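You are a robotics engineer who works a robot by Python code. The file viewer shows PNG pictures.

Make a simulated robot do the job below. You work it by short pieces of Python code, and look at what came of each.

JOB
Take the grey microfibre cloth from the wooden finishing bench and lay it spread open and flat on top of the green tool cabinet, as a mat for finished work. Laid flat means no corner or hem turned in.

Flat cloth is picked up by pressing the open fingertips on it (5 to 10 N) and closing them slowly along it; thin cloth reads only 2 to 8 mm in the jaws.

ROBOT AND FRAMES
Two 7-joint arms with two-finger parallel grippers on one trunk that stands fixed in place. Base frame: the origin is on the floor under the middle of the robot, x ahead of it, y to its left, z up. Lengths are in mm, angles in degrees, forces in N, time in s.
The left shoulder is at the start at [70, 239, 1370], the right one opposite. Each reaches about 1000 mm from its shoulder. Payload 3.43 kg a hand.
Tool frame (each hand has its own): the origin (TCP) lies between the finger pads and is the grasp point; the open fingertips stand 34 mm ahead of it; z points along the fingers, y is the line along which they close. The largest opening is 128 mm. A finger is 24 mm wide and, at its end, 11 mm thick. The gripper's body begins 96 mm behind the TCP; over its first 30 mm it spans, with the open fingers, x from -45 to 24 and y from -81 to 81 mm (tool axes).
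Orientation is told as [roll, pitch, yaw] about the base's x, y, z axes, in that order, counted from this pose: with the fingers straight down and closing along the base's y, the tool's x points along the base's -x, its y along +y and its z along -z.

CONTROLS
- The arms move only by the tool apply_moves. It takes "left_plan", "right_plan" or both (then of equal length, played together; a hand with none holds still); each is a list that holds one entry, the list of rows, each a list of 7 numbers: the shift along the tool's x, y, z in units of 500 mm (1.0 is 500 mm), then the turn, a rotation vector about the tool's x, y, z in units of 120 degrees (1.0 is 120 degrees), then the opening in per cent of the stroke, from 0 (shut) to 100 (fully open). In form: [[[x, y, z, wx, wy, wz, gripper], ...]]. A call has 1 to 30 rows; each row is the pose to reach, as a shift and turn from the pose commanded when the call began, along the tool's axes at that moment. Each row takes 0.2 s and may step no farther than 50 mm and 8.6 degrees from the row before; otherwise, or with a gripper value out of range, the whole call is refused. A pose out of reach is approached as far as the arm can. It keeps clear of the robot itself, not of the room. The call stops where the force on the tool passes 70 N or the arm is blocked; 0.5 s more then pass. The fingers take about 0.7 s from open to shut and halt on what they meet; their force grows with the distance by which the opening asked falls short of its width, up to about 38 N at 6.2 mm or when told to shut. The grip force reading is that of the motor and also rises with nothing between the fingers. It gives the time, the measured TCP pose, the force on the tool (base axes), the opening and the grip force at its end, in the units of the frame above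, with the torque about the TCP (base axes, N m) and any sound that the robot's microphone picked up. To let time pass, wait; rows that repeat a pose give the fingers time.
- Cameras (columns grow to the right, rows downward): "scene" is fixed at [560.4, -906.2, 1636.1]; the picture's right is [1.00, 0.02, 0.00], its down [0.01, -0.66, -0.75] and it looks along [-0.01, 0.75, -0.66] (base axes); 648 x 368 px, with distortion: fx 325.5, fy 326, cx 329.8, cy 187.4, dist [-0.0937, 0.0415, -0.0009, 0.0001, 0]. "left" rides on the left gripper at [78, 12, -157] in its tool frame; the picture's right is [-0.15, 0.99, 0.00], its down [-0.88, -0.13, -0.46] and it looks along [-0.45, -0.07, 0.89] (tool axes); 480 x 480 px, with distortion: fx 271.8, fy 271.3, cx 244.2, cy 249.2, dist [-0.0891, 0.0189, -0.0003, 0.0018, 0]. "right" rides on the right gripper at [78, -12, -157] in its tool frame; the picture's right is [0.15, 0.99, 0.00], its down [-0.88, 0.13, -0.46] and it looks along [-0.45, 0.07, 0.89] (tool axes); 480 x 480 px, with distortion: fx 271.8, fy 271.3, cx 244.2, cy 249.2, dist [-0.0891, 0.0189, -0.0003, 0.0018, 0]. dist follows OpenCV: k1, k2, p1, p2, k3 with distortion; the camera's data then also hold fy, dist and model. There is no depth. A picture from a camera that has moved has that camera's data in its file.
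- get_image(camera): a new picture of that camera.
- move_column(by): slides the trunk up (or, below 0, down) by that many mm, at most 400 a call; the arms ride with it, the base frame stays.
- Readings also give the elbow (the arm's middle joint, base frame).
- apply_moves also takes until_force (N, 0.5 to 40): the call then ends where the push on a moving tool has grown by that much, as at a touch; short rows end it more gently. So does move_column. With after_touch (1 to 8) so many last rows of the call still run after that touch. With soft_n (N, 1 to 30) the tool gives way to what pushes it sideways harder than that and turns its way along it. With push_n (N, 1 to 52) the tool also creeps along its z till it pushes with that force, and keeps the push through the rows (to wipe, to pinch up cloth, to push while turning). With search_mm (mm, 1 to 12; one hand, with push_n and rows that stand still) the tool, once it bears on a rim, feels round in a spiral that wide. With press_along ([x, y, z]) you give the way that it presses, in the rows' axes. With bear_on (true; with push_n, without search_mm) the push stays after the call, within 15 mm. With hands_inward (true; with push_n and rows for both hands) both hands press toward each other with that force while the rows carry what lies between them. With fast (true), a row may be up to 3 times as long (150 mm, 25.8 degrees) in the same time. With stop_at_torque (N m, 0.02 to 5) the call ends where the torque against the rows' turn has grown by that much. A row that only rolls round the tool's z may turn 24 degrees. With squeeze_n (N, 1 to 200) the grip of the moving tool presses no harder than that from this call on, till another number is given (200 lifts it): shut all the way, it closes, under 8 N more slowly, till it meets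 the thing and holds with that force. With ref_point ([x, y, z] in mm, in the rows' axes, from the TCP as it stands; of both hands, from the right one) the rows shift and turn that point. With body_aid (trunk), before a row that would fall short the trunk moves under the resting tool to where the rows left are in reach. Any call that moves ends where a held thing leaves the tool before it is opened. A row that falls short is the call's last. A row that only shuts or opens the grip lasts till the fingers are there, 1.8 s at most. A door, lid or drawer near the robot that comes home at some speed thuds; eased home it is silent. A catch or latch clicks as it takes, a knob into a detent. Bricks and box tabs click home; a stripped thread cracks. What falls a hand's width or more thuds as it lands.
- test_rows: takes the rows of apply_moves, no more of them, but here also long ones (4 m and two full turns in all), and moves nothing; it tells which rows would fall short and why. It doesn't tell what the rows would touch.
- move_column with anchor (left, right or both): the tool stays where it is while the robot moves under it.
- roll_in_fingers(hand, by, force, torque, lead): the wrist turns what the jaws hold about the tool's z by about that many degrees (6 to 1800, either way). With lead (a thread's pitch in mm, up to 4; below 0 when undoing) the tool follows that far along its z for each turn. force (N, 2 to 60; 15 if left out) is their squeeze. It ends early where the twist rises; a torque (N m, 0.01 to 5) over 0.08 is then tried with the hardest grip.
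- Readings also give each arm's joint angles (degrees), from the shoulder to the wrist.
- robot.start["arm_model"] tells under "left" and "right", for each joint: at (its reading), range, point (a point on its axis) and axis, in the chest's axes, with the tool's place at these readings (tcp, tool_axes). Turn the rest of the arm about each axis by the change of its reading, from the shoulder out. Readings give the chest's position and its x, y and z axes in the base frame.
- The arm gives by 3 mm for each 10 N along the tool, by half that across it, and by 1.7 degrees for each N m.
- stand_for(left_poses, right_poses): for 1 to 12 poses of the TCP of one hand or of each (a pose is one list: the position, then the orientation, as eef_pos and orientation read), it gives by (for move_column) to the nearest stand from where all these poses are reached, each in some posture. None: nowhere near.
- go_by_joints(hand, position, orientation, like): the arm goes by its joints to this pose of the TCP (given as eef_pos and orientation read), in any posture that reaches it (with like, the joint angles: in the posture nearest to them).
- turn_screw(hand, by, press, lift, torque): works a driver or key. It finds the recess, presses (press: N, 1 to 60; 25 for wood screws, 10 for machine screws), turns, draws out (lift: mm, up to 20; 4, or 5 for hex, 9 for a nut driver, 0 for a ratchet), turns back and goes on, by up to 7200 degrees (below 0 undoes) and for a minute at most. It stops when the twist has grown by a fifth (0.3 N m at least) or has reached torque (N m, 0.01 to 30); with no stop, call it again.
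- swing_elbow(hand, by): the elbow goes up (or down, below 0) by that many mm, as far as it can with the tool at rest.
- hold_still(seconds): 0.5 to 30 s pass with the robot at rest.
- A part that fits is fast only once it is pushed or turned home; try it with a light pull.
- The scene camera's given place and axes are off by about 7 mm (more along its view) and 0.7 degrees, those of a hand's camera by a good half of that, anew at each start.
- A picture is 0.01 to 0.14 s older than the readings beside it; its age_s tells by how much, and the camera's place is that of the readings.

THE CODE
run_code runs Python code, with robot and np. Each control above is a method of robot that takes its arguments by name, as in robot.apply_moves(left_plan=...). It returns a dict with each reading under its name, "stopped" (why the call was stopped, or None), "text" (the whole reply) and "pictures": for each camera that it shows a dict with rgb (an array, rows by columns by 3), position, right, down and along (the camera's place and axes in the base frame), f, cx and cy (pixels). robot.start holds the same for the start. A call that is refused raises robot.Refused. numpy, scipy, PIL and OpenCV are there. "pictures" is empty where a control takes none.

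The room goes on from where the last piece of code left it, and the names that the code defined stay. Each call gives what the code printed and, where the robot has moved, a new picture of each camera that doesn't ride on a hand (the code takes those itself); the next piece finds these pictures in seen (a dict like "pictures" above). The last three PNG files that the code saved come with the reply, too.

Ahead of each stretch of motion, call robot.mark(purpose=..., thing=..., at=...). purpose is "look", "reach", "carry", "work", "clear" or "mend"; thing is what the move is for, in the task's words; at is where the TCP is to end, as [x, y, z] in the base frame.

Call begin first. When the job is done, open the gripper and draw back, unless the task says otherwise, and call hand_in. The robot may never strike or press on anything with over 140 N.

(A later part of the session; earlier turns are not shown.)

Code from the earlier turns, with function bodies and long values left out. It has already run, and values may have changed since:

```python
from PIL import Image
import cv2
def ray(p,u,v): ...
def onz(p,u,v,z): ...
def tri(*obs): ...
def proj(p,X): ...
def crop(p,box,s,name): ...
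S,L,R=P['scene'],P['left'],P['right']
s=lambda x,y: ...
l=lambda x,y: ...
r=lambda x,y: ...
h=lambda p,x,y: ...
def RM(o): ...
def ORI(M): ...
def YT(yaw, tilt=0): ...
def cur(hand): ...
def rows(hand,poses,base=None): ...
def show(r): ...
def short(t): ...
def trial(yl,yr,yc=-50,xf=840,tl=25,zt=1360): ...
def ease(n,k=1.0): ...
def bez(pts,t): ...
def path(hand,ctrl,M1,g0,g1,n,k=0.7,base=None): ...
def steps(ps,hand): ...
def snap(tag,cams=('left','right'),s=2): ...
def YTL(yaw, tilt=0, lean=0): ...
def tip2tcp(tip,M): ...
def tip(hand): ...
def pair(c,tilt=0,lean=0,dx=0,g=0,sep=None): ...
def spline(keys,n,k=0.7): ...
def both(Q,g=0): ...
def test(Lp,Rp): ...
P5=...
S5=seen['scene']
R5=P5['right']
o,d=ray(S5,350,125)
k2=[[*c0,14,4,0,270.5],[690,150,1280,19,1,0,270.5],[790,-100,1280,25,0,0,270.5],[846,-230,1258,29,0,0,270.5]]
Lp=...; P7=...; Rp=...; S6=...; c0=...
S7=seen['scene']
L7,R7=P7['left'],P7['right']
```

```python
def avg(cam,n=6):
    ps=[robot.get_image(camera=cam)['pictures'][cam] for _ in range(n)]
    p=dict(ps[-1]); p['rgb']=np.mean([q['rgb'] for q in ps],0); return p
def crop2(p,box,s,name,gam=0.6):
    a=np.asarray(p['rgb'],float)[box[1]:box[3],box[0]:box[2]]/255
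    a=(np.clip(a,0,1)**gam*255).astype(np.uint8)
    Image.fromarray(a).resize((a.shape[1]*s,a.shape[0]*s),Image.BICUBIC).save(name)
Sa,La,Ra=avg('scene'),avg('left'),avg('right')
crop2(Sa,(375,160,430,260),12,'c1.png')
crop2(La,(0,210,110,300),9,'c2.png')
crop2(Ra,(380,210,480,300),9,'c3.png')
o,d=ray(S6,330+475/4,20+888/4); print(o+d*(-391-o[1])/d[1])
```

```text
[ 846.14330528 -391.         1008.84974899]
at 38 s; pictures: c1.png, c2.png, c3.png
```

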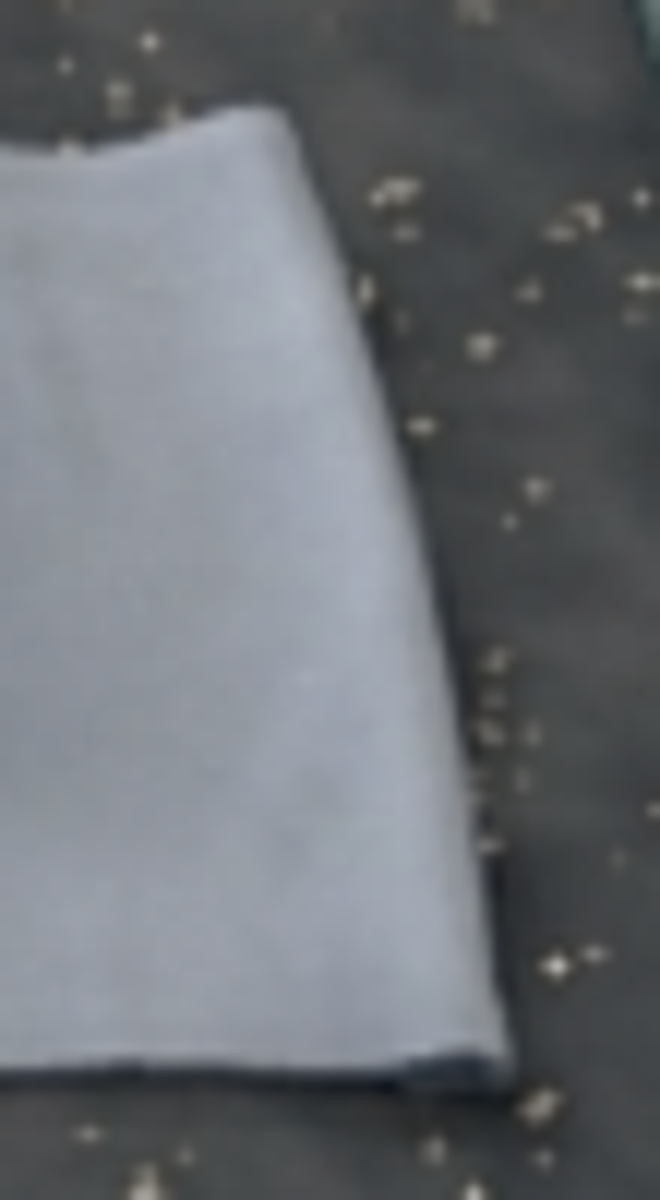

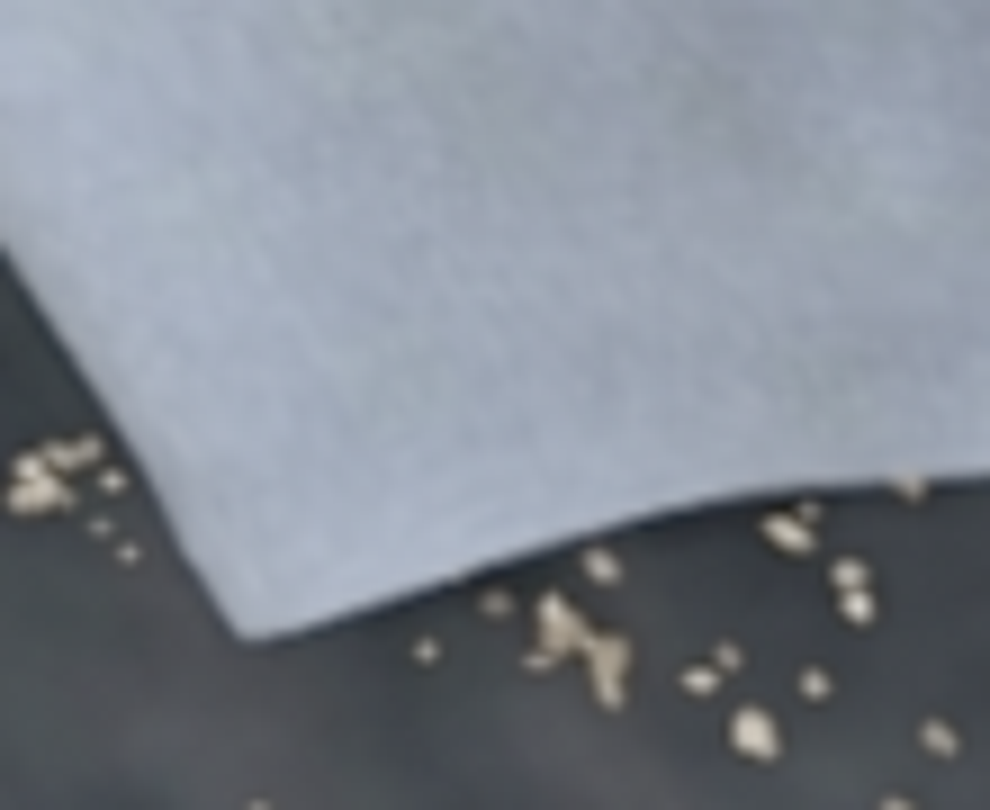

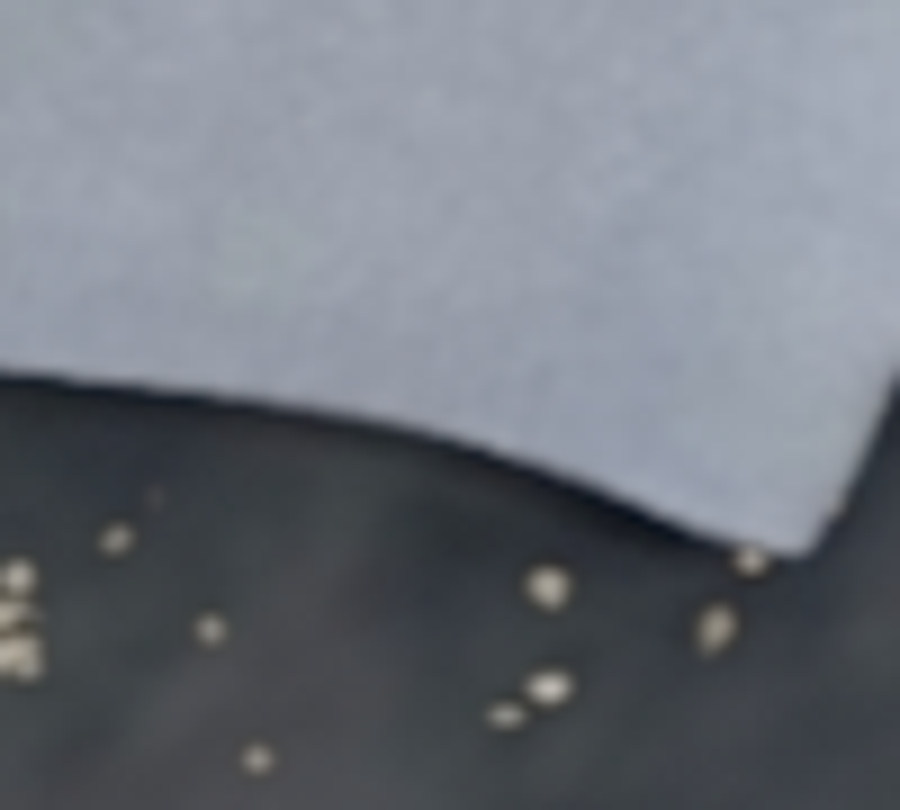

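```python
c0=(tip('left')+tip('right'))/2
for tl in (24,27,30,33):
    k4=[[*c0,0,0,0,271],[630,-228,1105,8,0,0,271],[715,-225,1200,tl*0.6,0,0,271],[785,-222,1240,tl*0.85,0,0,271],[856,-220,1238,tl,0,0,271]]
    Lp,Rp=both(spline(k4,18,0.9)); print(tl,steps(Lp,'left'))
    if test(Lp,Rp): break
else: raise SystemExit
tl+=2
k4=[[*c0,0,0,0,271],[630,-228,1105,8,0,0,271],[715,-225,1200,tl*0.6,0,0,271],[785,-222,1240,tl*0.85,0,0,271],[856,-220,1238,tl,0,0,271]]
Lp,Rp=both(spline(k4,18,0.9))
if test(Lp,Rp):
    robot.mark(purpose='mend',thing='grey microfibre cloth',at=[float(v) for v in Lp[-1][0]])
    st=robot.apply_moves(left_plan=rows('left',Lp),right_plan=rows('right',Rp)); show(st)
    print(tip('left'),tip('right'))
    P8=snap('8')
    S8=robot.get_image(camera='scene')['pictures']['scene']; crop2(S8,(380,80,520,280),5,'c1.png',0.8)
```

```text
24 (np.float64(33.4), np.float64(2.3))
every row is in reach
every row is in reach
time: 42.7
left_eef_pos: [840.9, -84.9, 1268.3]
left_orientation: [-26.0, 0.0, 90.1]
left_ft_force: [-0.5, -1.1, -0.6]
left_moment: [0.0, 0.11, -0.03]
left_grip_width: 4.6
left_grip_force: 37.6
left_joint angles: [96.0, -8.5, -80.3, 39.8, -112.3, 82.4, -41.9]
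left_elbow: [488.6, 143.0, 1426.2]
right_eef_pos: [838.3, -355.9, 1270.2]
right_orientation: [26.2, 0.1, -89.9]
right_ft_force: [0.6, -0.4, -0.6]
right_moment: [-0.02, 0.11, 0.0]
right_grip_width: 4.5
right_grip_force: 37.2
right_joint angles: [91.7, 38.1, -74.3, 67.1, -107.8, 82.4, -62.6]
right_elbow: [425.0, -479.5, 1398.0]
left joints allow a turn about the tool's z of: [130.0, -220.0]
right joints allow a turn about the tool's z of: [240.0, -110.0]
trunk travel left (down, up): [-859.0, 81.0]
chest position: [8.6, -1.9, 1377.6]
chest axes: [[1.0, 0.0, -0.0054], [0.0, 1.0, 0.0018], [0.0054, -0.0018, 1.0]]
[ 855.80459629  -84.87398655 1237.74100243] [ 853.3110832  -355.82055625 1239.6932619 ]
at 44 s; pictures: scene, left_8.png, right_8.png, c1.png
```

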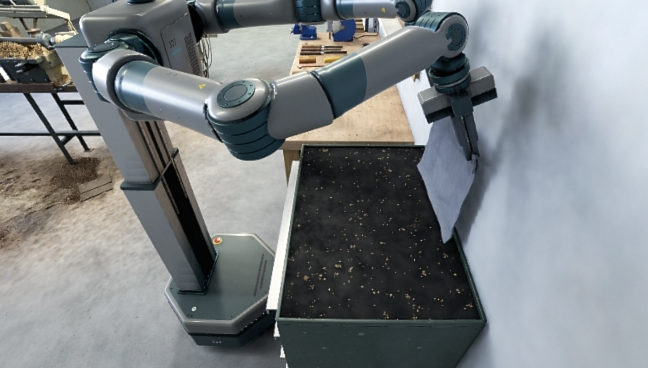

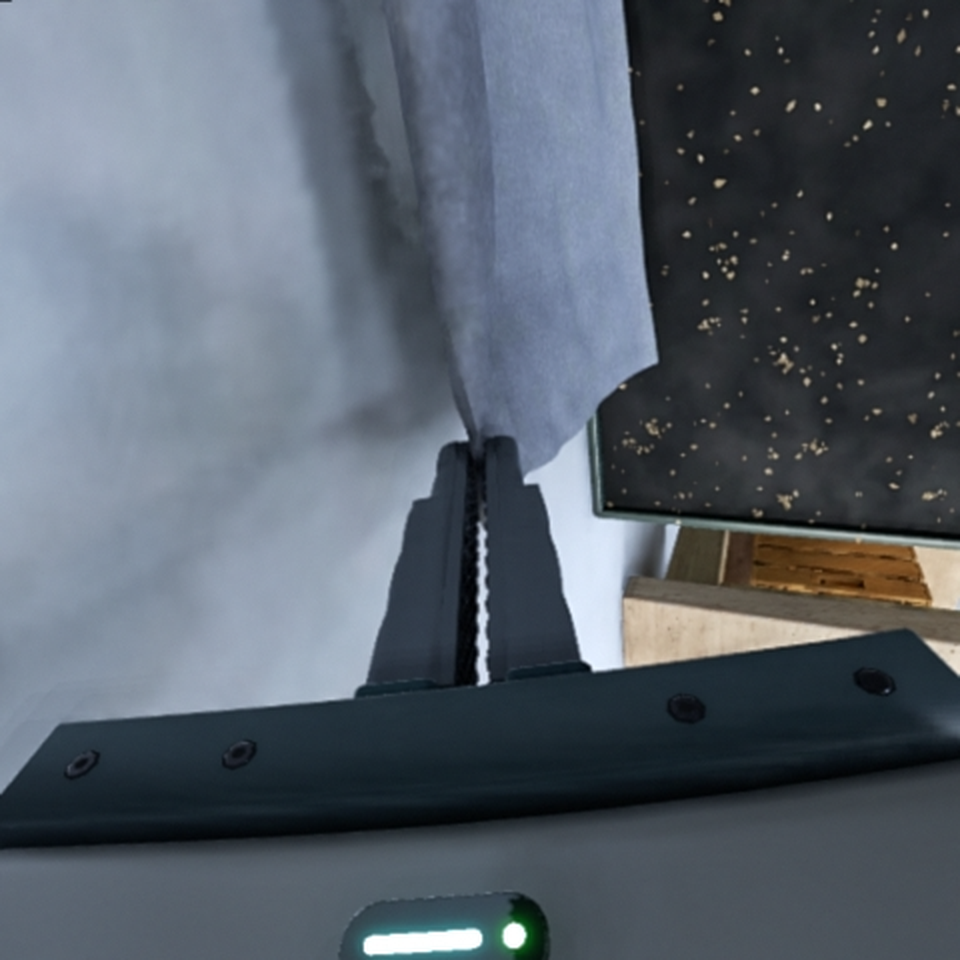

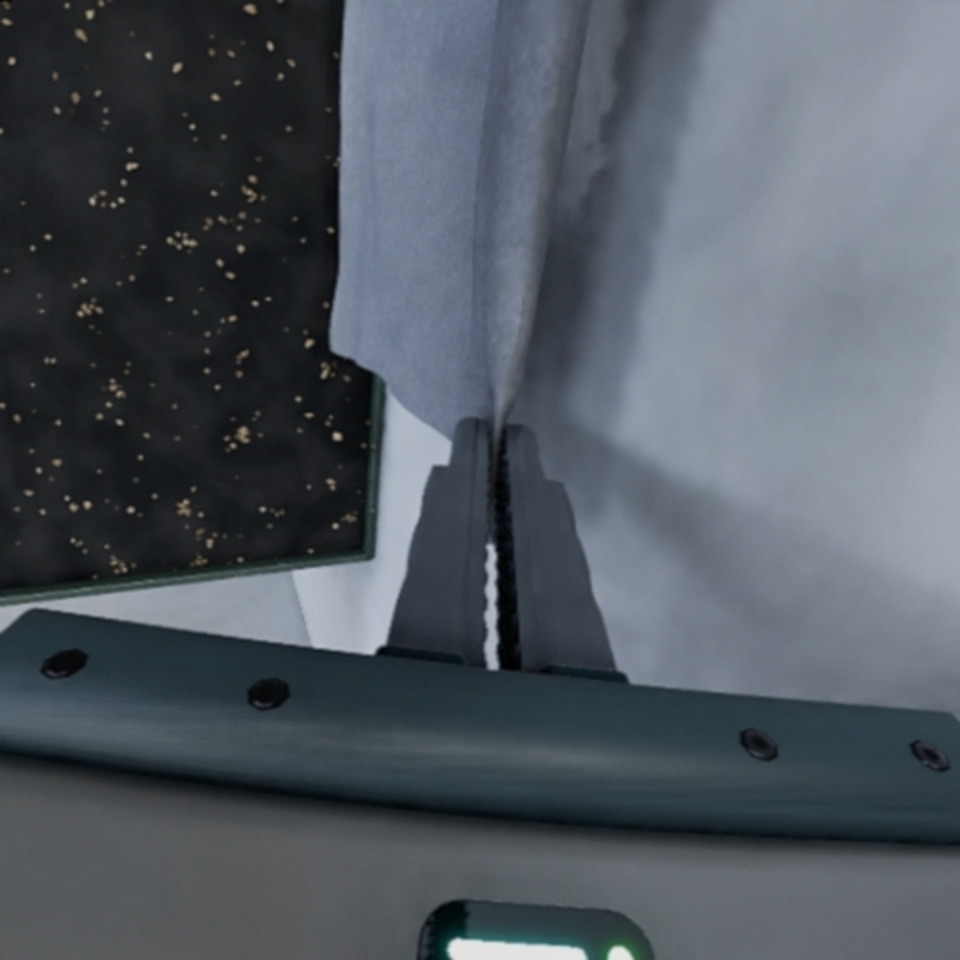

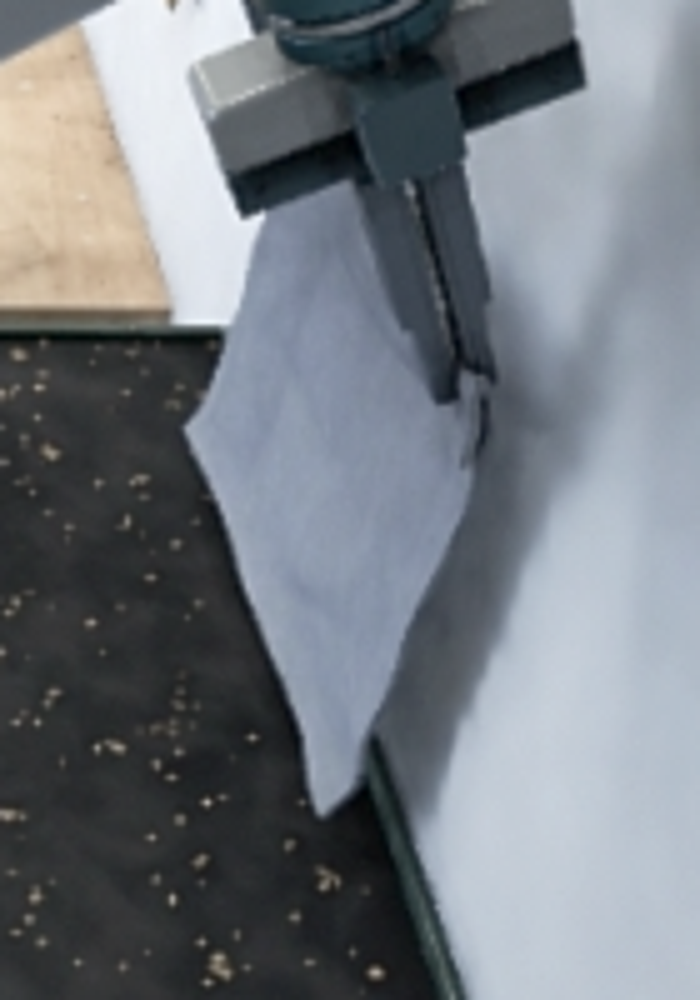

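```python
L8,R8=P8['left'],P8['right']
c8=lambda x,y:(S8,380+x/5-.5,80+y/5-.5)
print('bottom left',tri(c8(185,430),h(L8,658,363)))
print('bottom right',tri(c8(322,818),h(R8,331,350)))
print('right side',[ (lambda o,d:(o+d*(-381-o[1])/d[1]).round())(*ray(*c8(*q))) for q in [(322,818),(362,785),(375,730),(410,630),(445,550),(475,470)]])
print('tip proj',proj(S8,[tip('right')]),c8(468,390)[1:])
print('rim',tri(h(L8,594,516),h(R5,668,455),h(L,447,688)), 'rim right far',tri(h(R8,373,557),h(S,973,644)))
Sa=avg('scene'); crop2(Sa,(400,140,490,260),9,'c1.png',0.7)
```

```text
bottom left (array([833.8, -53.2, 988.2]), [4.0, 4.0])
bottom right (array([ 844.1, -377. ,  987.4]), [1.6, 1.6])
right side [array([ 840., -381.,  992.]), array([ 854., -381., 1018.]), array([ 850., -381., 1059.]), array([ 849., -381., 1126.]), array([ 851., -381., 1174.]), array([ 852., -381., 1219.])]
tip proj [[474.34818599 158.1803894 ]] (473.1, 157.5)
rim (array([895.6,  87.2, 978.5]), [4.9, 3.6, 6.8]) rim right far (array([ 891.6, -581.2,  973.5]), [1.5, 1.5])
at 44 s; pictures: c1.png
```

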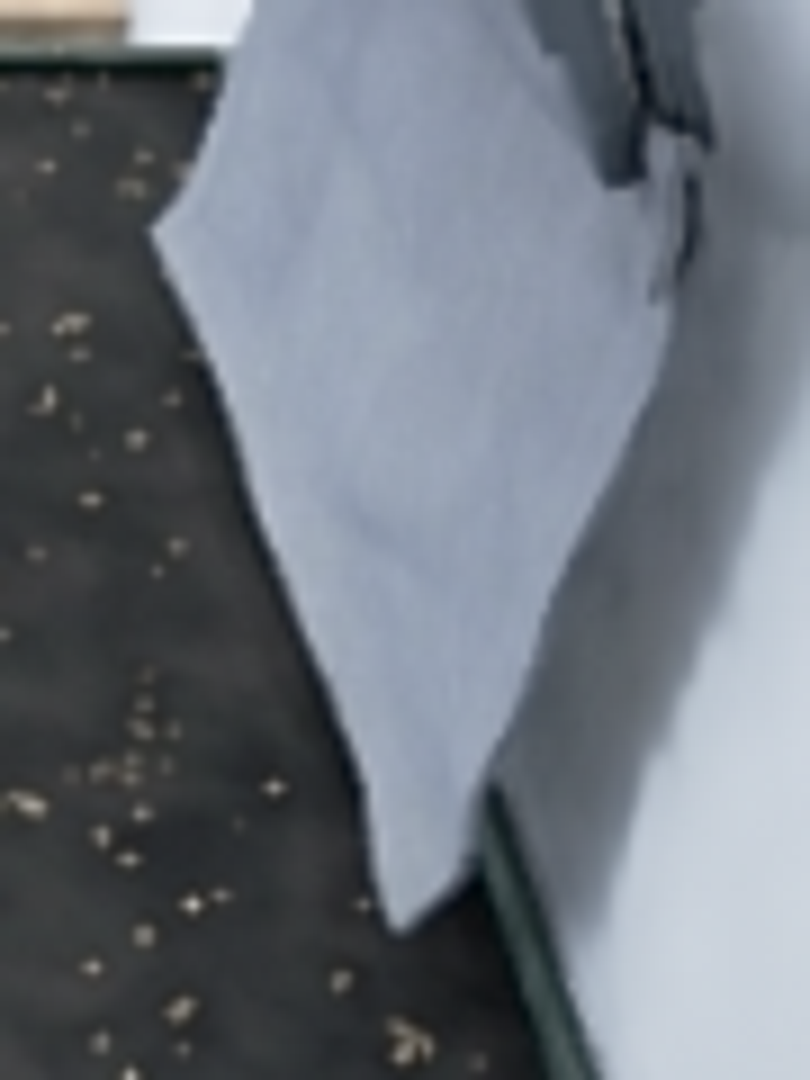

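```python
from scipy import ndimage as ni
def warp(p,z,xr,yr,res=1.5,col=False):
    X,Y=np.meshgrid(np.arange(*xr,res),np.arange(*yr,res),indexing='ij')
    uv=proj(p,np.stack([X.ravel(),Y.ravel(),np.full(X.size,z)],1)).reshape(*X.shape,2).astype(np.float32)
    a=np.asarray(p['rgb'],np.float32)
    w=cv2.remap(a,uv[...,0],uv[...,1],cv2.INTER_CUBIC)
    return w if col else w.mean(2)
def ncc(a,b):
    f=lambda x: ni.gaussian_filter(x,1.2)-ni.gaussian_filter(x,6)
    a=f(a);b=f(b); m=8
    r=cv2.matchTemplate(a,b[m:-m,m:-m],cv2.TM_CCOEFF_NORMED); i=np.unravel_index(r.argmax(),r.shape)
    return round(float(r.max()),2),(np.array(i)-m)*1.5
for z in (955,960,965,970,975):
    print(z,'L7-L8',ncc(warp(L7,z,(660,790),(-40,50)),warp(L8,z,(660,790),(-40,50))),'R7-R8',ncc(warp(R7,z,(660,790),(-500,-410)),warp(R8,z,(660,790),(-500,-410))),'L8-R8',ncc(warp(L8,z,(660,800),(-260,-170)),warp(R8,z,(660,800),(-260,-170))))
# hem line: hand camera edge points against the scene outline
hs=np.array([(150,232),(205,365),(260,530),(320,680),(365,790),(378,880),(398,935)])/9+[400,140]-.5
def onoutline(p,u,v):
    o,d=ray(p,u,v); best=None
    for z in np.arange(950,1020,0.5):
        X=o+d*(z-o[2])/d[2]; q=proj(S8,[X])[0]
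        e=abs(q[0]-np.interp(q[1],hs[:,1],hs[:,0]))
        if best is None or e<best[0]: best=(e,X.round())
    return best[1]
print([onoutline(*h(L8,*q)) for q in [(650,300),(640,200),(632,100),(623,2)]])
print([onoutline(*h(R8,*q)) for q in [(336,280),(339,200),(341,100),(345,2)]])
```

```text
955 L7-L8 (0.8, array([12.,  3.])) R7-R8 (0.6, array([12., -6.])) L8-R8 (0.79, array([ 7.5, -3. ]))
960 L7-L8 (0.83, array([7.5, 1.5])) R7-R8 (0.86, array([10.5, -4.5])) L8-R8 (0.78, array([ 6. , -1.5]))
965 L7-L8 (0.84, array([ 3. , -1.5])) R7-R8 (0.9, array([ 6., -3.])) L8-R8 (0.77, array([6., 0.]))
970 L7-L8 (0.88, array([-1.5, -3. ])) R7-R8 (0.91, array([ 1.5, -1.5])) L8-R8 (0.76, array([6. , 1.5]))
975 L7-L8 (0.88, array([-6. , -4.5])) R7-R8 (0.91, array([-3.,  0.])) L8-R8 (0.75, array([6., 3.]))
[array([850., -95., 952.]), array([ 855., -168.,  950.]), array([ 858., -234.,  950.]), array([ 860., -292.,  952.])]
[array([ 854., -330.,  957.]), array([ 852., -273.,  966.]), array([ 852., -209.,  956.]), array([ 852., -150.,  950.])]
at 44 s; pictures: none, as the robot has not moved
```

```python
c0=(tip('left')+tip('right'))/2
k5=[[*c0,26,0,0,271],[842,-220,1226,25,0,0,271],[812,-220,1218,21,0,0,271],[775,-220,1210,16,0,0,271],[742,-220,1197,12,0,0,271]]
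Lp,Rp=both(spline(k5,10,0.5)); print(steps(Lp,'left'))
if test(Lp,Rp):
    robot.mark(purpose='carry',thing='grey microfibre cloth',at=[float(v) for v in Lp[-1][0]])
    st=robot.apply_moves(left_plan=rows('left',Lp),right_plan=rows('right',Rp))
    print(tip('left'),tip('right'),st['stopped'])
    P9=snap('9')
    S9=avg('scene',4); crop2(S9,(370,120,480,270),7,'c1.png',0.7)
```

```text
(np.float64(14.4), np.float64(2.1))
every row is in reach
[ 741.66888541  -85.37038205 1196.54303223] [ 743.92678518 -355.58290042 1194.85542058] None
at 47 s; pictures: scene, left_9.png, right_9.png, c1.png
```

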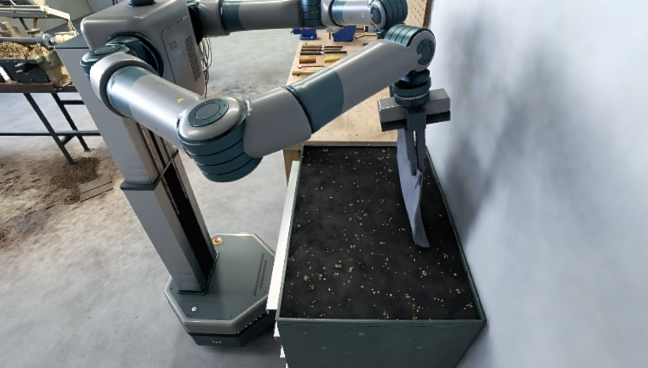

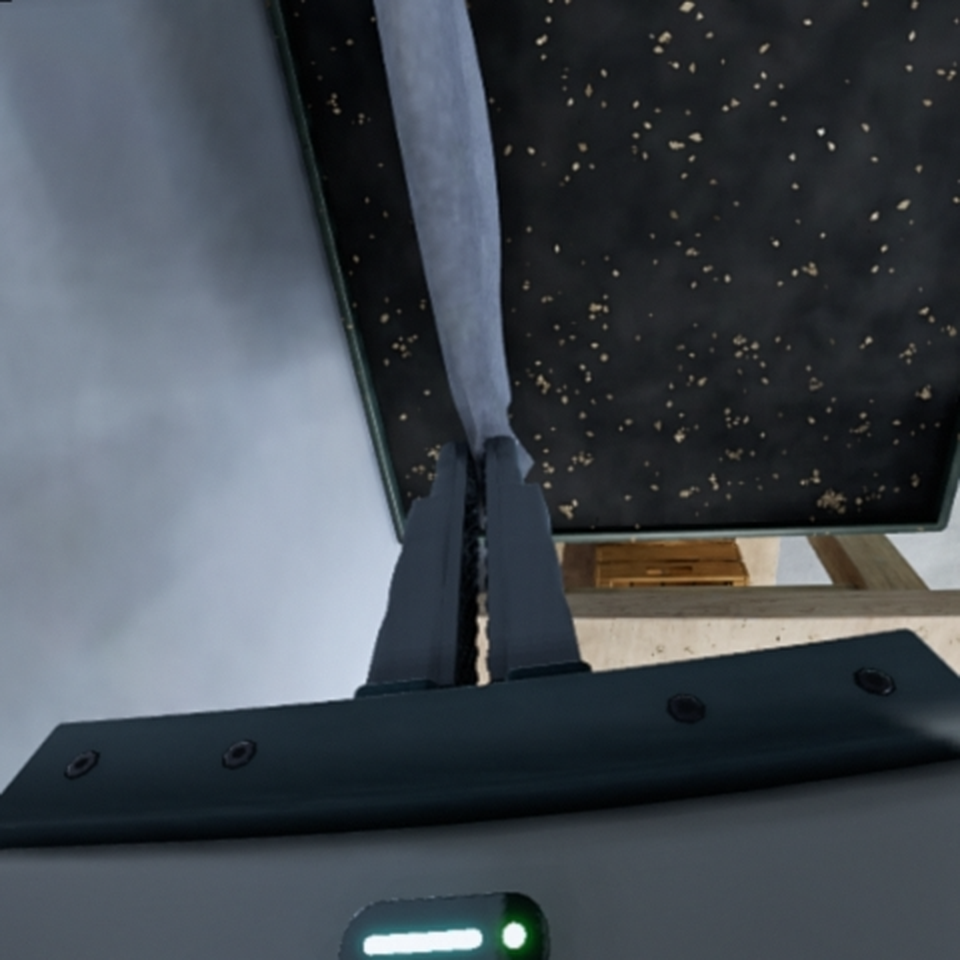

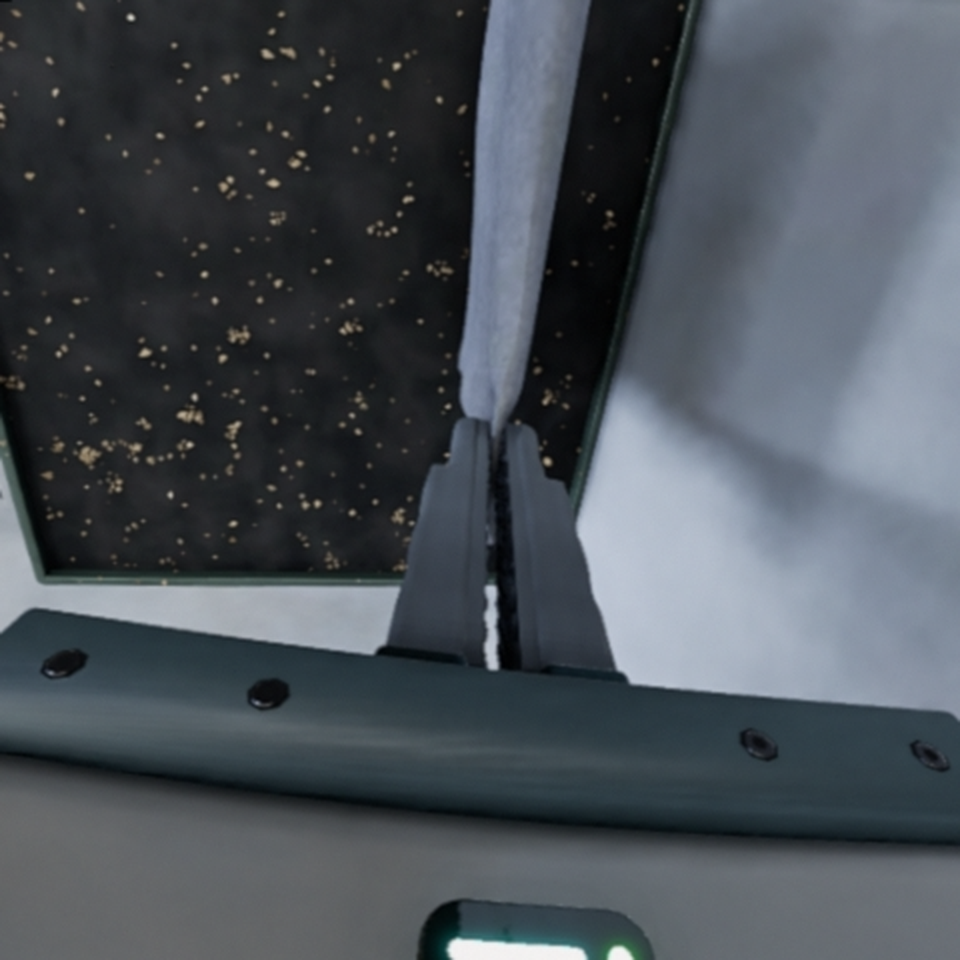

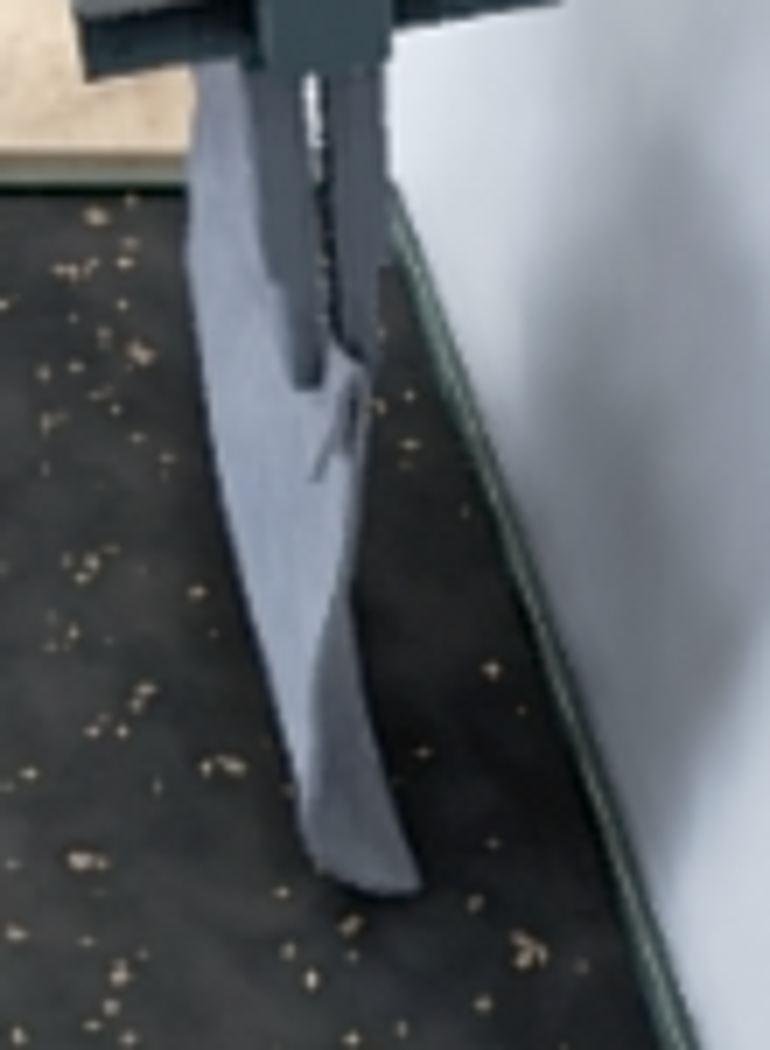

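```python
print(onz(S9,370+422/7,120+888/7,969))
c0=(tip('left')+tip('right'))/2
k6=[[*c0,12,0,0,271],[703,-220,1169,9,0,0,271],[650,-220,1119,5,0,0,271.5],[603,-220,1069,1,0,0,272],[552,-220,1000,0,0,0,273]]
Lp,Rp=both(spline(k6,18,0.6)); print(steps(Lp,'left'))
if test(Lp,Rp):
    robot.mark(purpose='carry',thing='grey microfibre cloth',at=[float(v) for v in Lp[-1][0]])
    st=robot.apply_moves(left_plan=rows('left',Lp),right_plan=rows('right',Rp))
    print(tip('left'),tip('right'),st['stopped'],st['left_ft_force'],st['right_ft_force'])
    P10=snap('10')
    S10=avg('scene',4); crop2(S10,(300,160,440,270),8,'c1.png',0.7)
```

```text
[ 811.43544901 -374.74119696  969.        ]
(np.float64(19.9), np.float64(1.4))
every row is in reach
[553.64055536 -83.45923741 999.70010357] [ 551.89979286 -355.48131803 1000.20020714] None [0.6, -1.1, -0.2] [-0.5, 0.3, 0.9]
at 52 s; pictures: scene, left_10.png, right_10.png, c1.png
```

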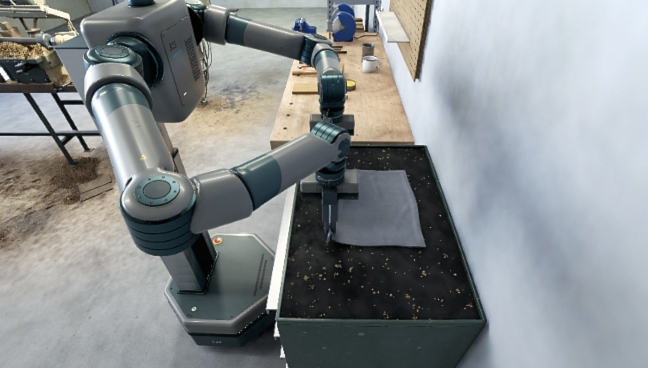

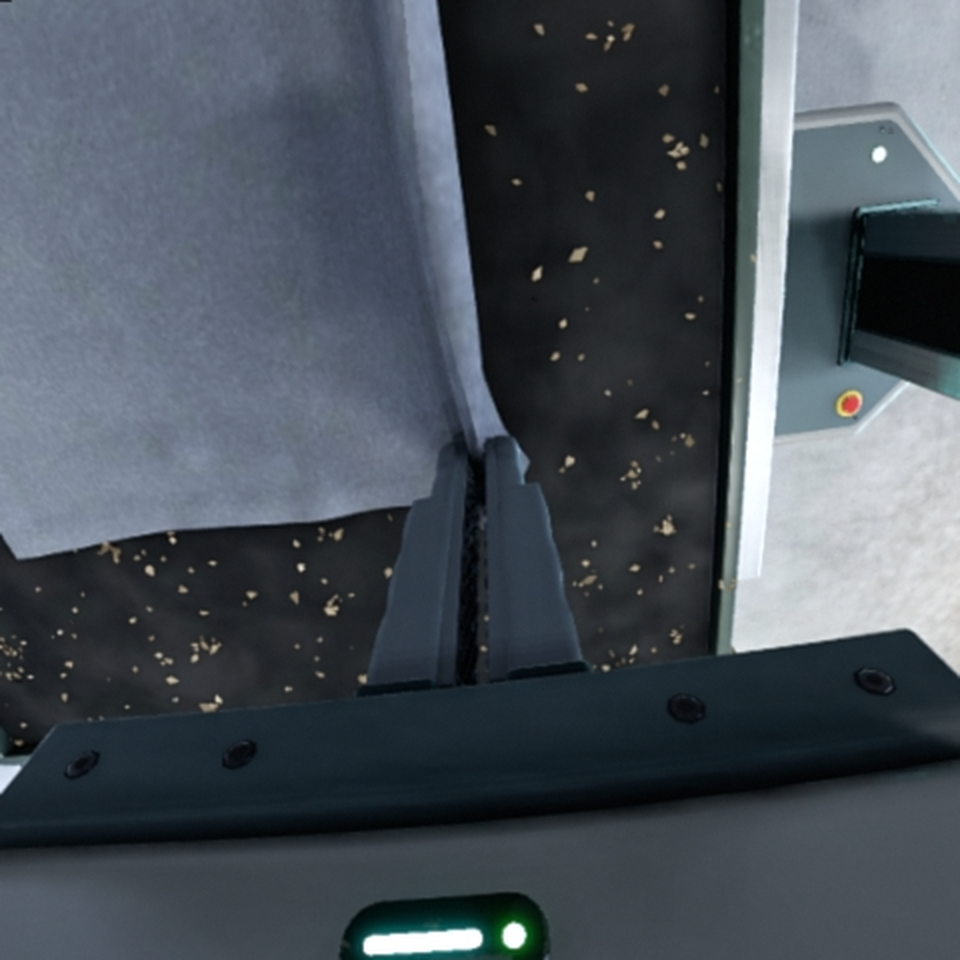

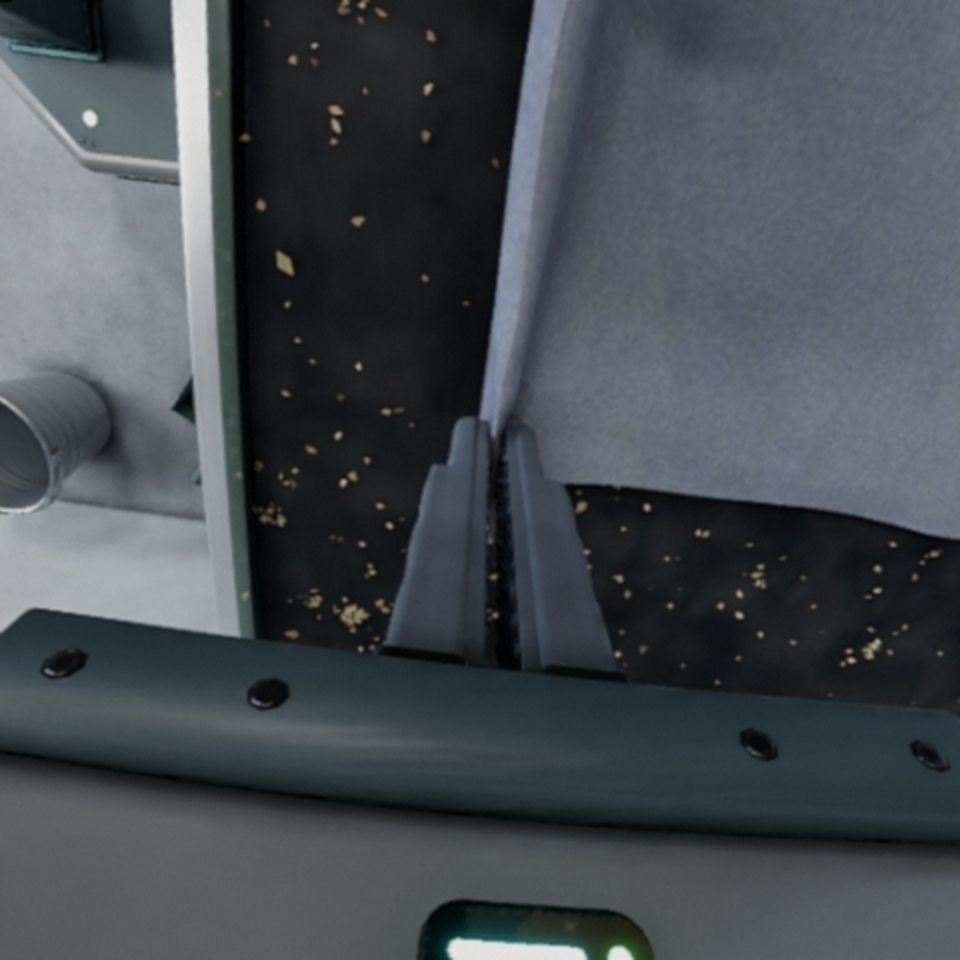

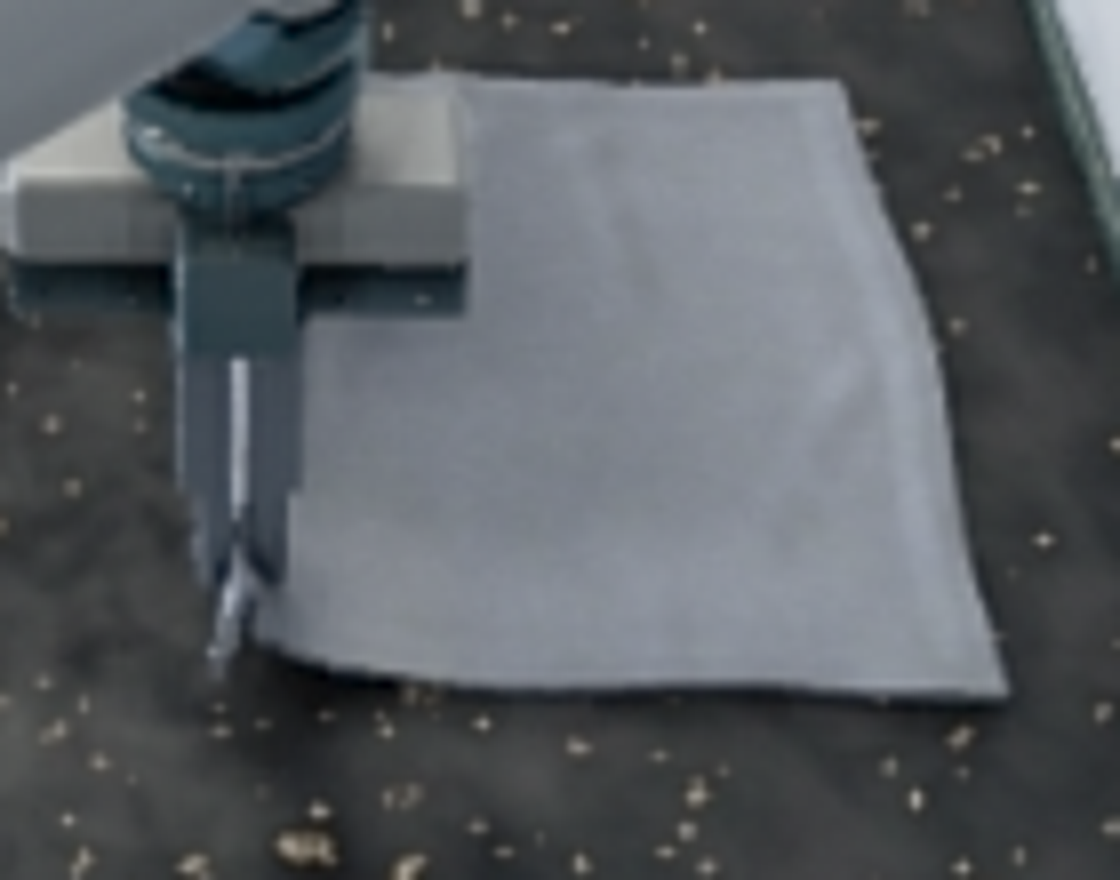

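```python
c0=(tip('left')+tip('right'))/2
k7=[[*c0,0,0,0,272.5],[553.5,-219.5,992,0,0,0,272.5],[561,-219.5,986,0,0,0,272.5],[568,-219.5,980,0,0,0,272.5],[571,-219.5,973,0,0,0,272.5],[571.5,-219.5,960,0,0,0,272.5]]
Lp,Rp=both(spline(k7,14,0)); print(steps(Lp,'left'))
if test(Lp,Rp):
    robot.mark(purpose='carry',thing='grey microfibre cloth',at=[571,-83,1002])
    st=robot.apply_moves(left_plan=rows('left',Lp),right_plan=rows('right',Rp),until_force=3)
    print(tip('left'),tip('right'),st['stopped'],st['left_ft_force'],st['right_ft_force'])
    P11=snap('11')
    S11=avg('scene',4); crop2(S11,(300,160,440,270),8,'c1.png',0.7)
```

```text
(np.float64(3.4), np.float64(0.2))
every row is in reach
[569.48131785 -82.9593408  970.50025892] [ 572.74065884 -355.45934107  972.70010357] stopped in row 13 (right hand): the force on the tool changed by as much as was asked; the commanded pose now lies on the row's line, as far along as the tool got [0.7, -1.2, 1.1] [-0.4, 0.6, 0.9]
at 55 s; pictures: scene, left_11.png, right_11.png, c1.png
```

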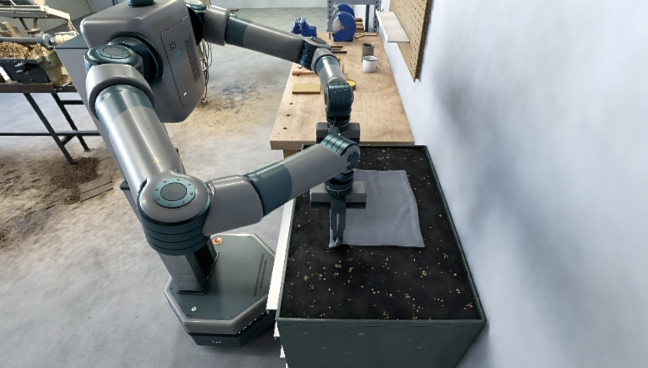

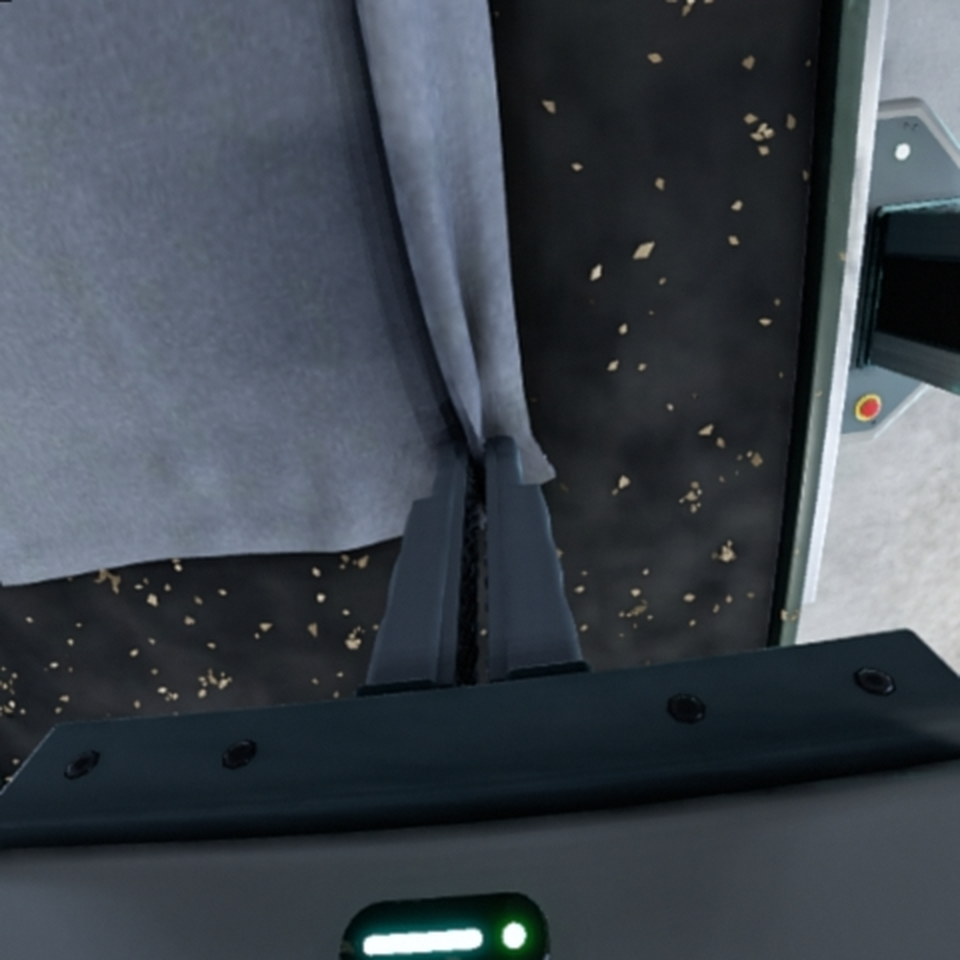

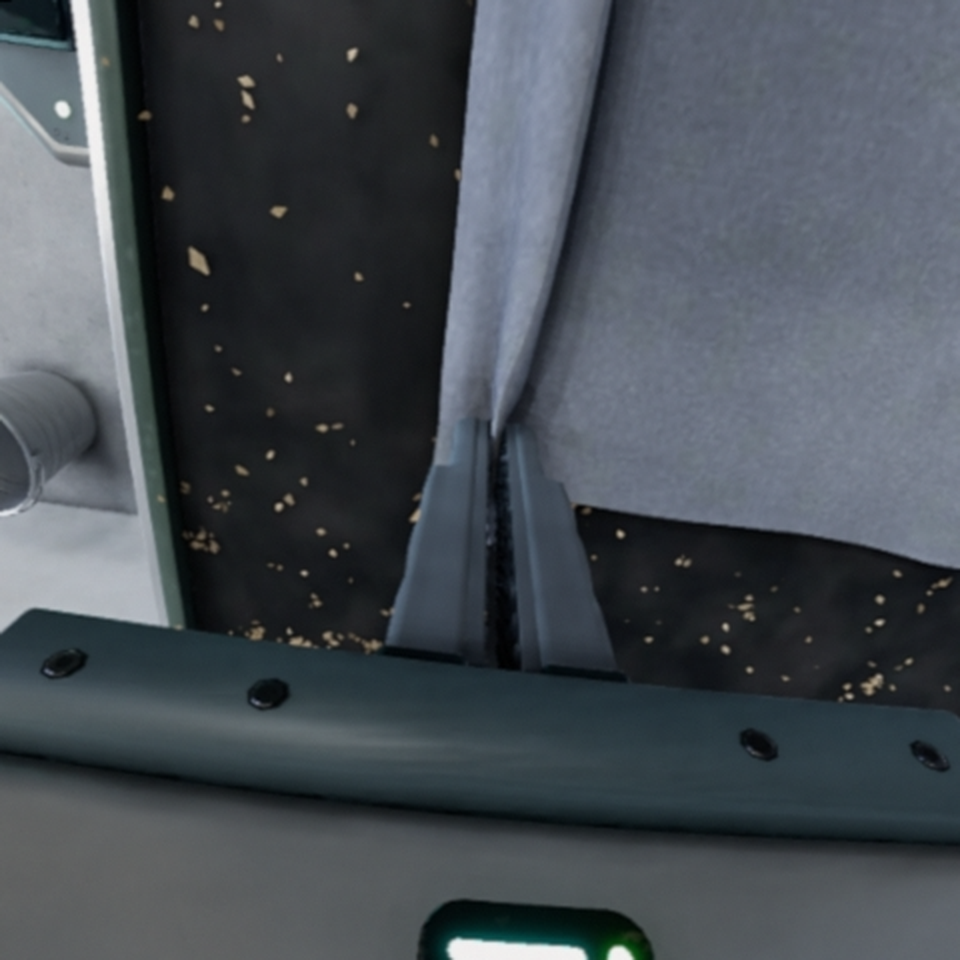

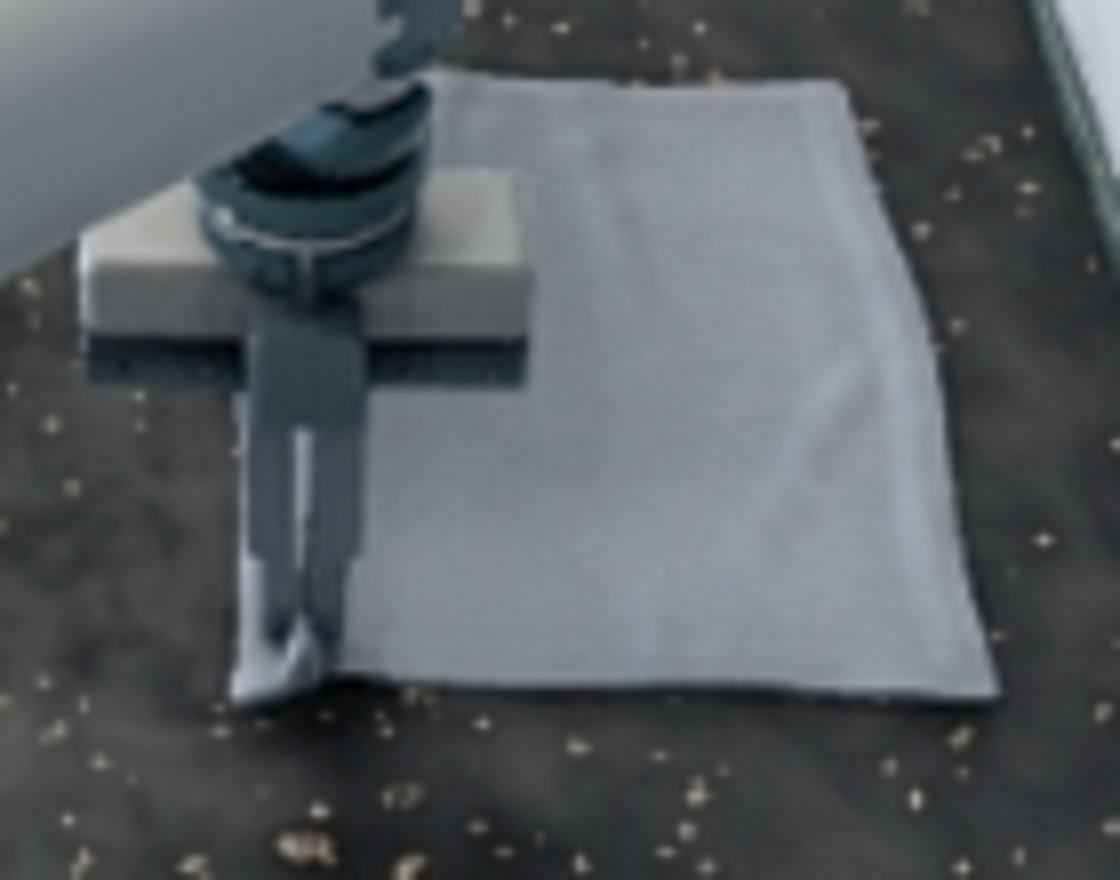

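```python
pl0,Ml=cur('left'); pr0,Mr=cur('right')
Lp=[(pl0,Ml,0)]*3; Rp=[(pr0,Mr,0)]*3
for t in np.arange(1,17)/16:
    g=(5+46*t)/128*100
    Lp=Lp+[(pl0+[-48*t,0.5*t,0],Ml,g)]; Rp=Rp+[(pr0+[-51*t,-0.5*t,0],Mr,g)]
robot.mark(purpose='work',thing='grey microfibre cloth',at=[float(v) for v in Lp[-1][0]])
st=robot.apply_moves(left_plan=rows('left',Lp),right_plan=rows('right',Rp),push_n=5); show(st)
P12=snap('12')
S12=avg('scene',4); crop2(S12,(290,160,440,270),8,'c1.png',0.7)
```

```text
time: 59.7
left_eef_pos: [522.2, -82.2, 997.5]
left_orientation: [-0.5, 0.1, 89.9]
left_ft_force: [0.2, -0.1, 4.8]
left_moment: [-0.03, -0.01, -0.01]
left_grip_width: 51.2
left_grip_force: 0.1
left_joint angles: [71.2, 6.6, -87.6, 95.9, -109.1, 91.8, -1.5]
left_elbow: [477.1, 254.8, 1233.6]
right_eef_pos: [521.1, -356.2, 997.5]
right_orientation: [0.4, -0.1, -90.1]
right_ft_force: [2.1, -0.5, 4.2]
right_moment: [0.0, -0.02, 0.01]
right_grip_width: 50.6
right_grip_force: 0.2
right_joint angles: [68.7, 61.4, -84.2, 113.8, -105.0, 82.1, -37.0]
right_elbow: [286.2, -597.7, 1288.4]
left joints allow a turn about the tool's z of: [170.0, -180.0]
right joints allow a turn about the tool's z of: [210.0, -130.0]
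trunk travel left (down, up): [-851.0, 89.0]
chest position: [5.8, -1.3, 1370.6]
chest axes: [[1.0, 0.0, -0.0036], [0.0, 1.0, 0.0015], [0.0036, -0.0015, 1.0]]
at 60 s; pictures: scene, left_12.png, right_12.png, c1.png
```

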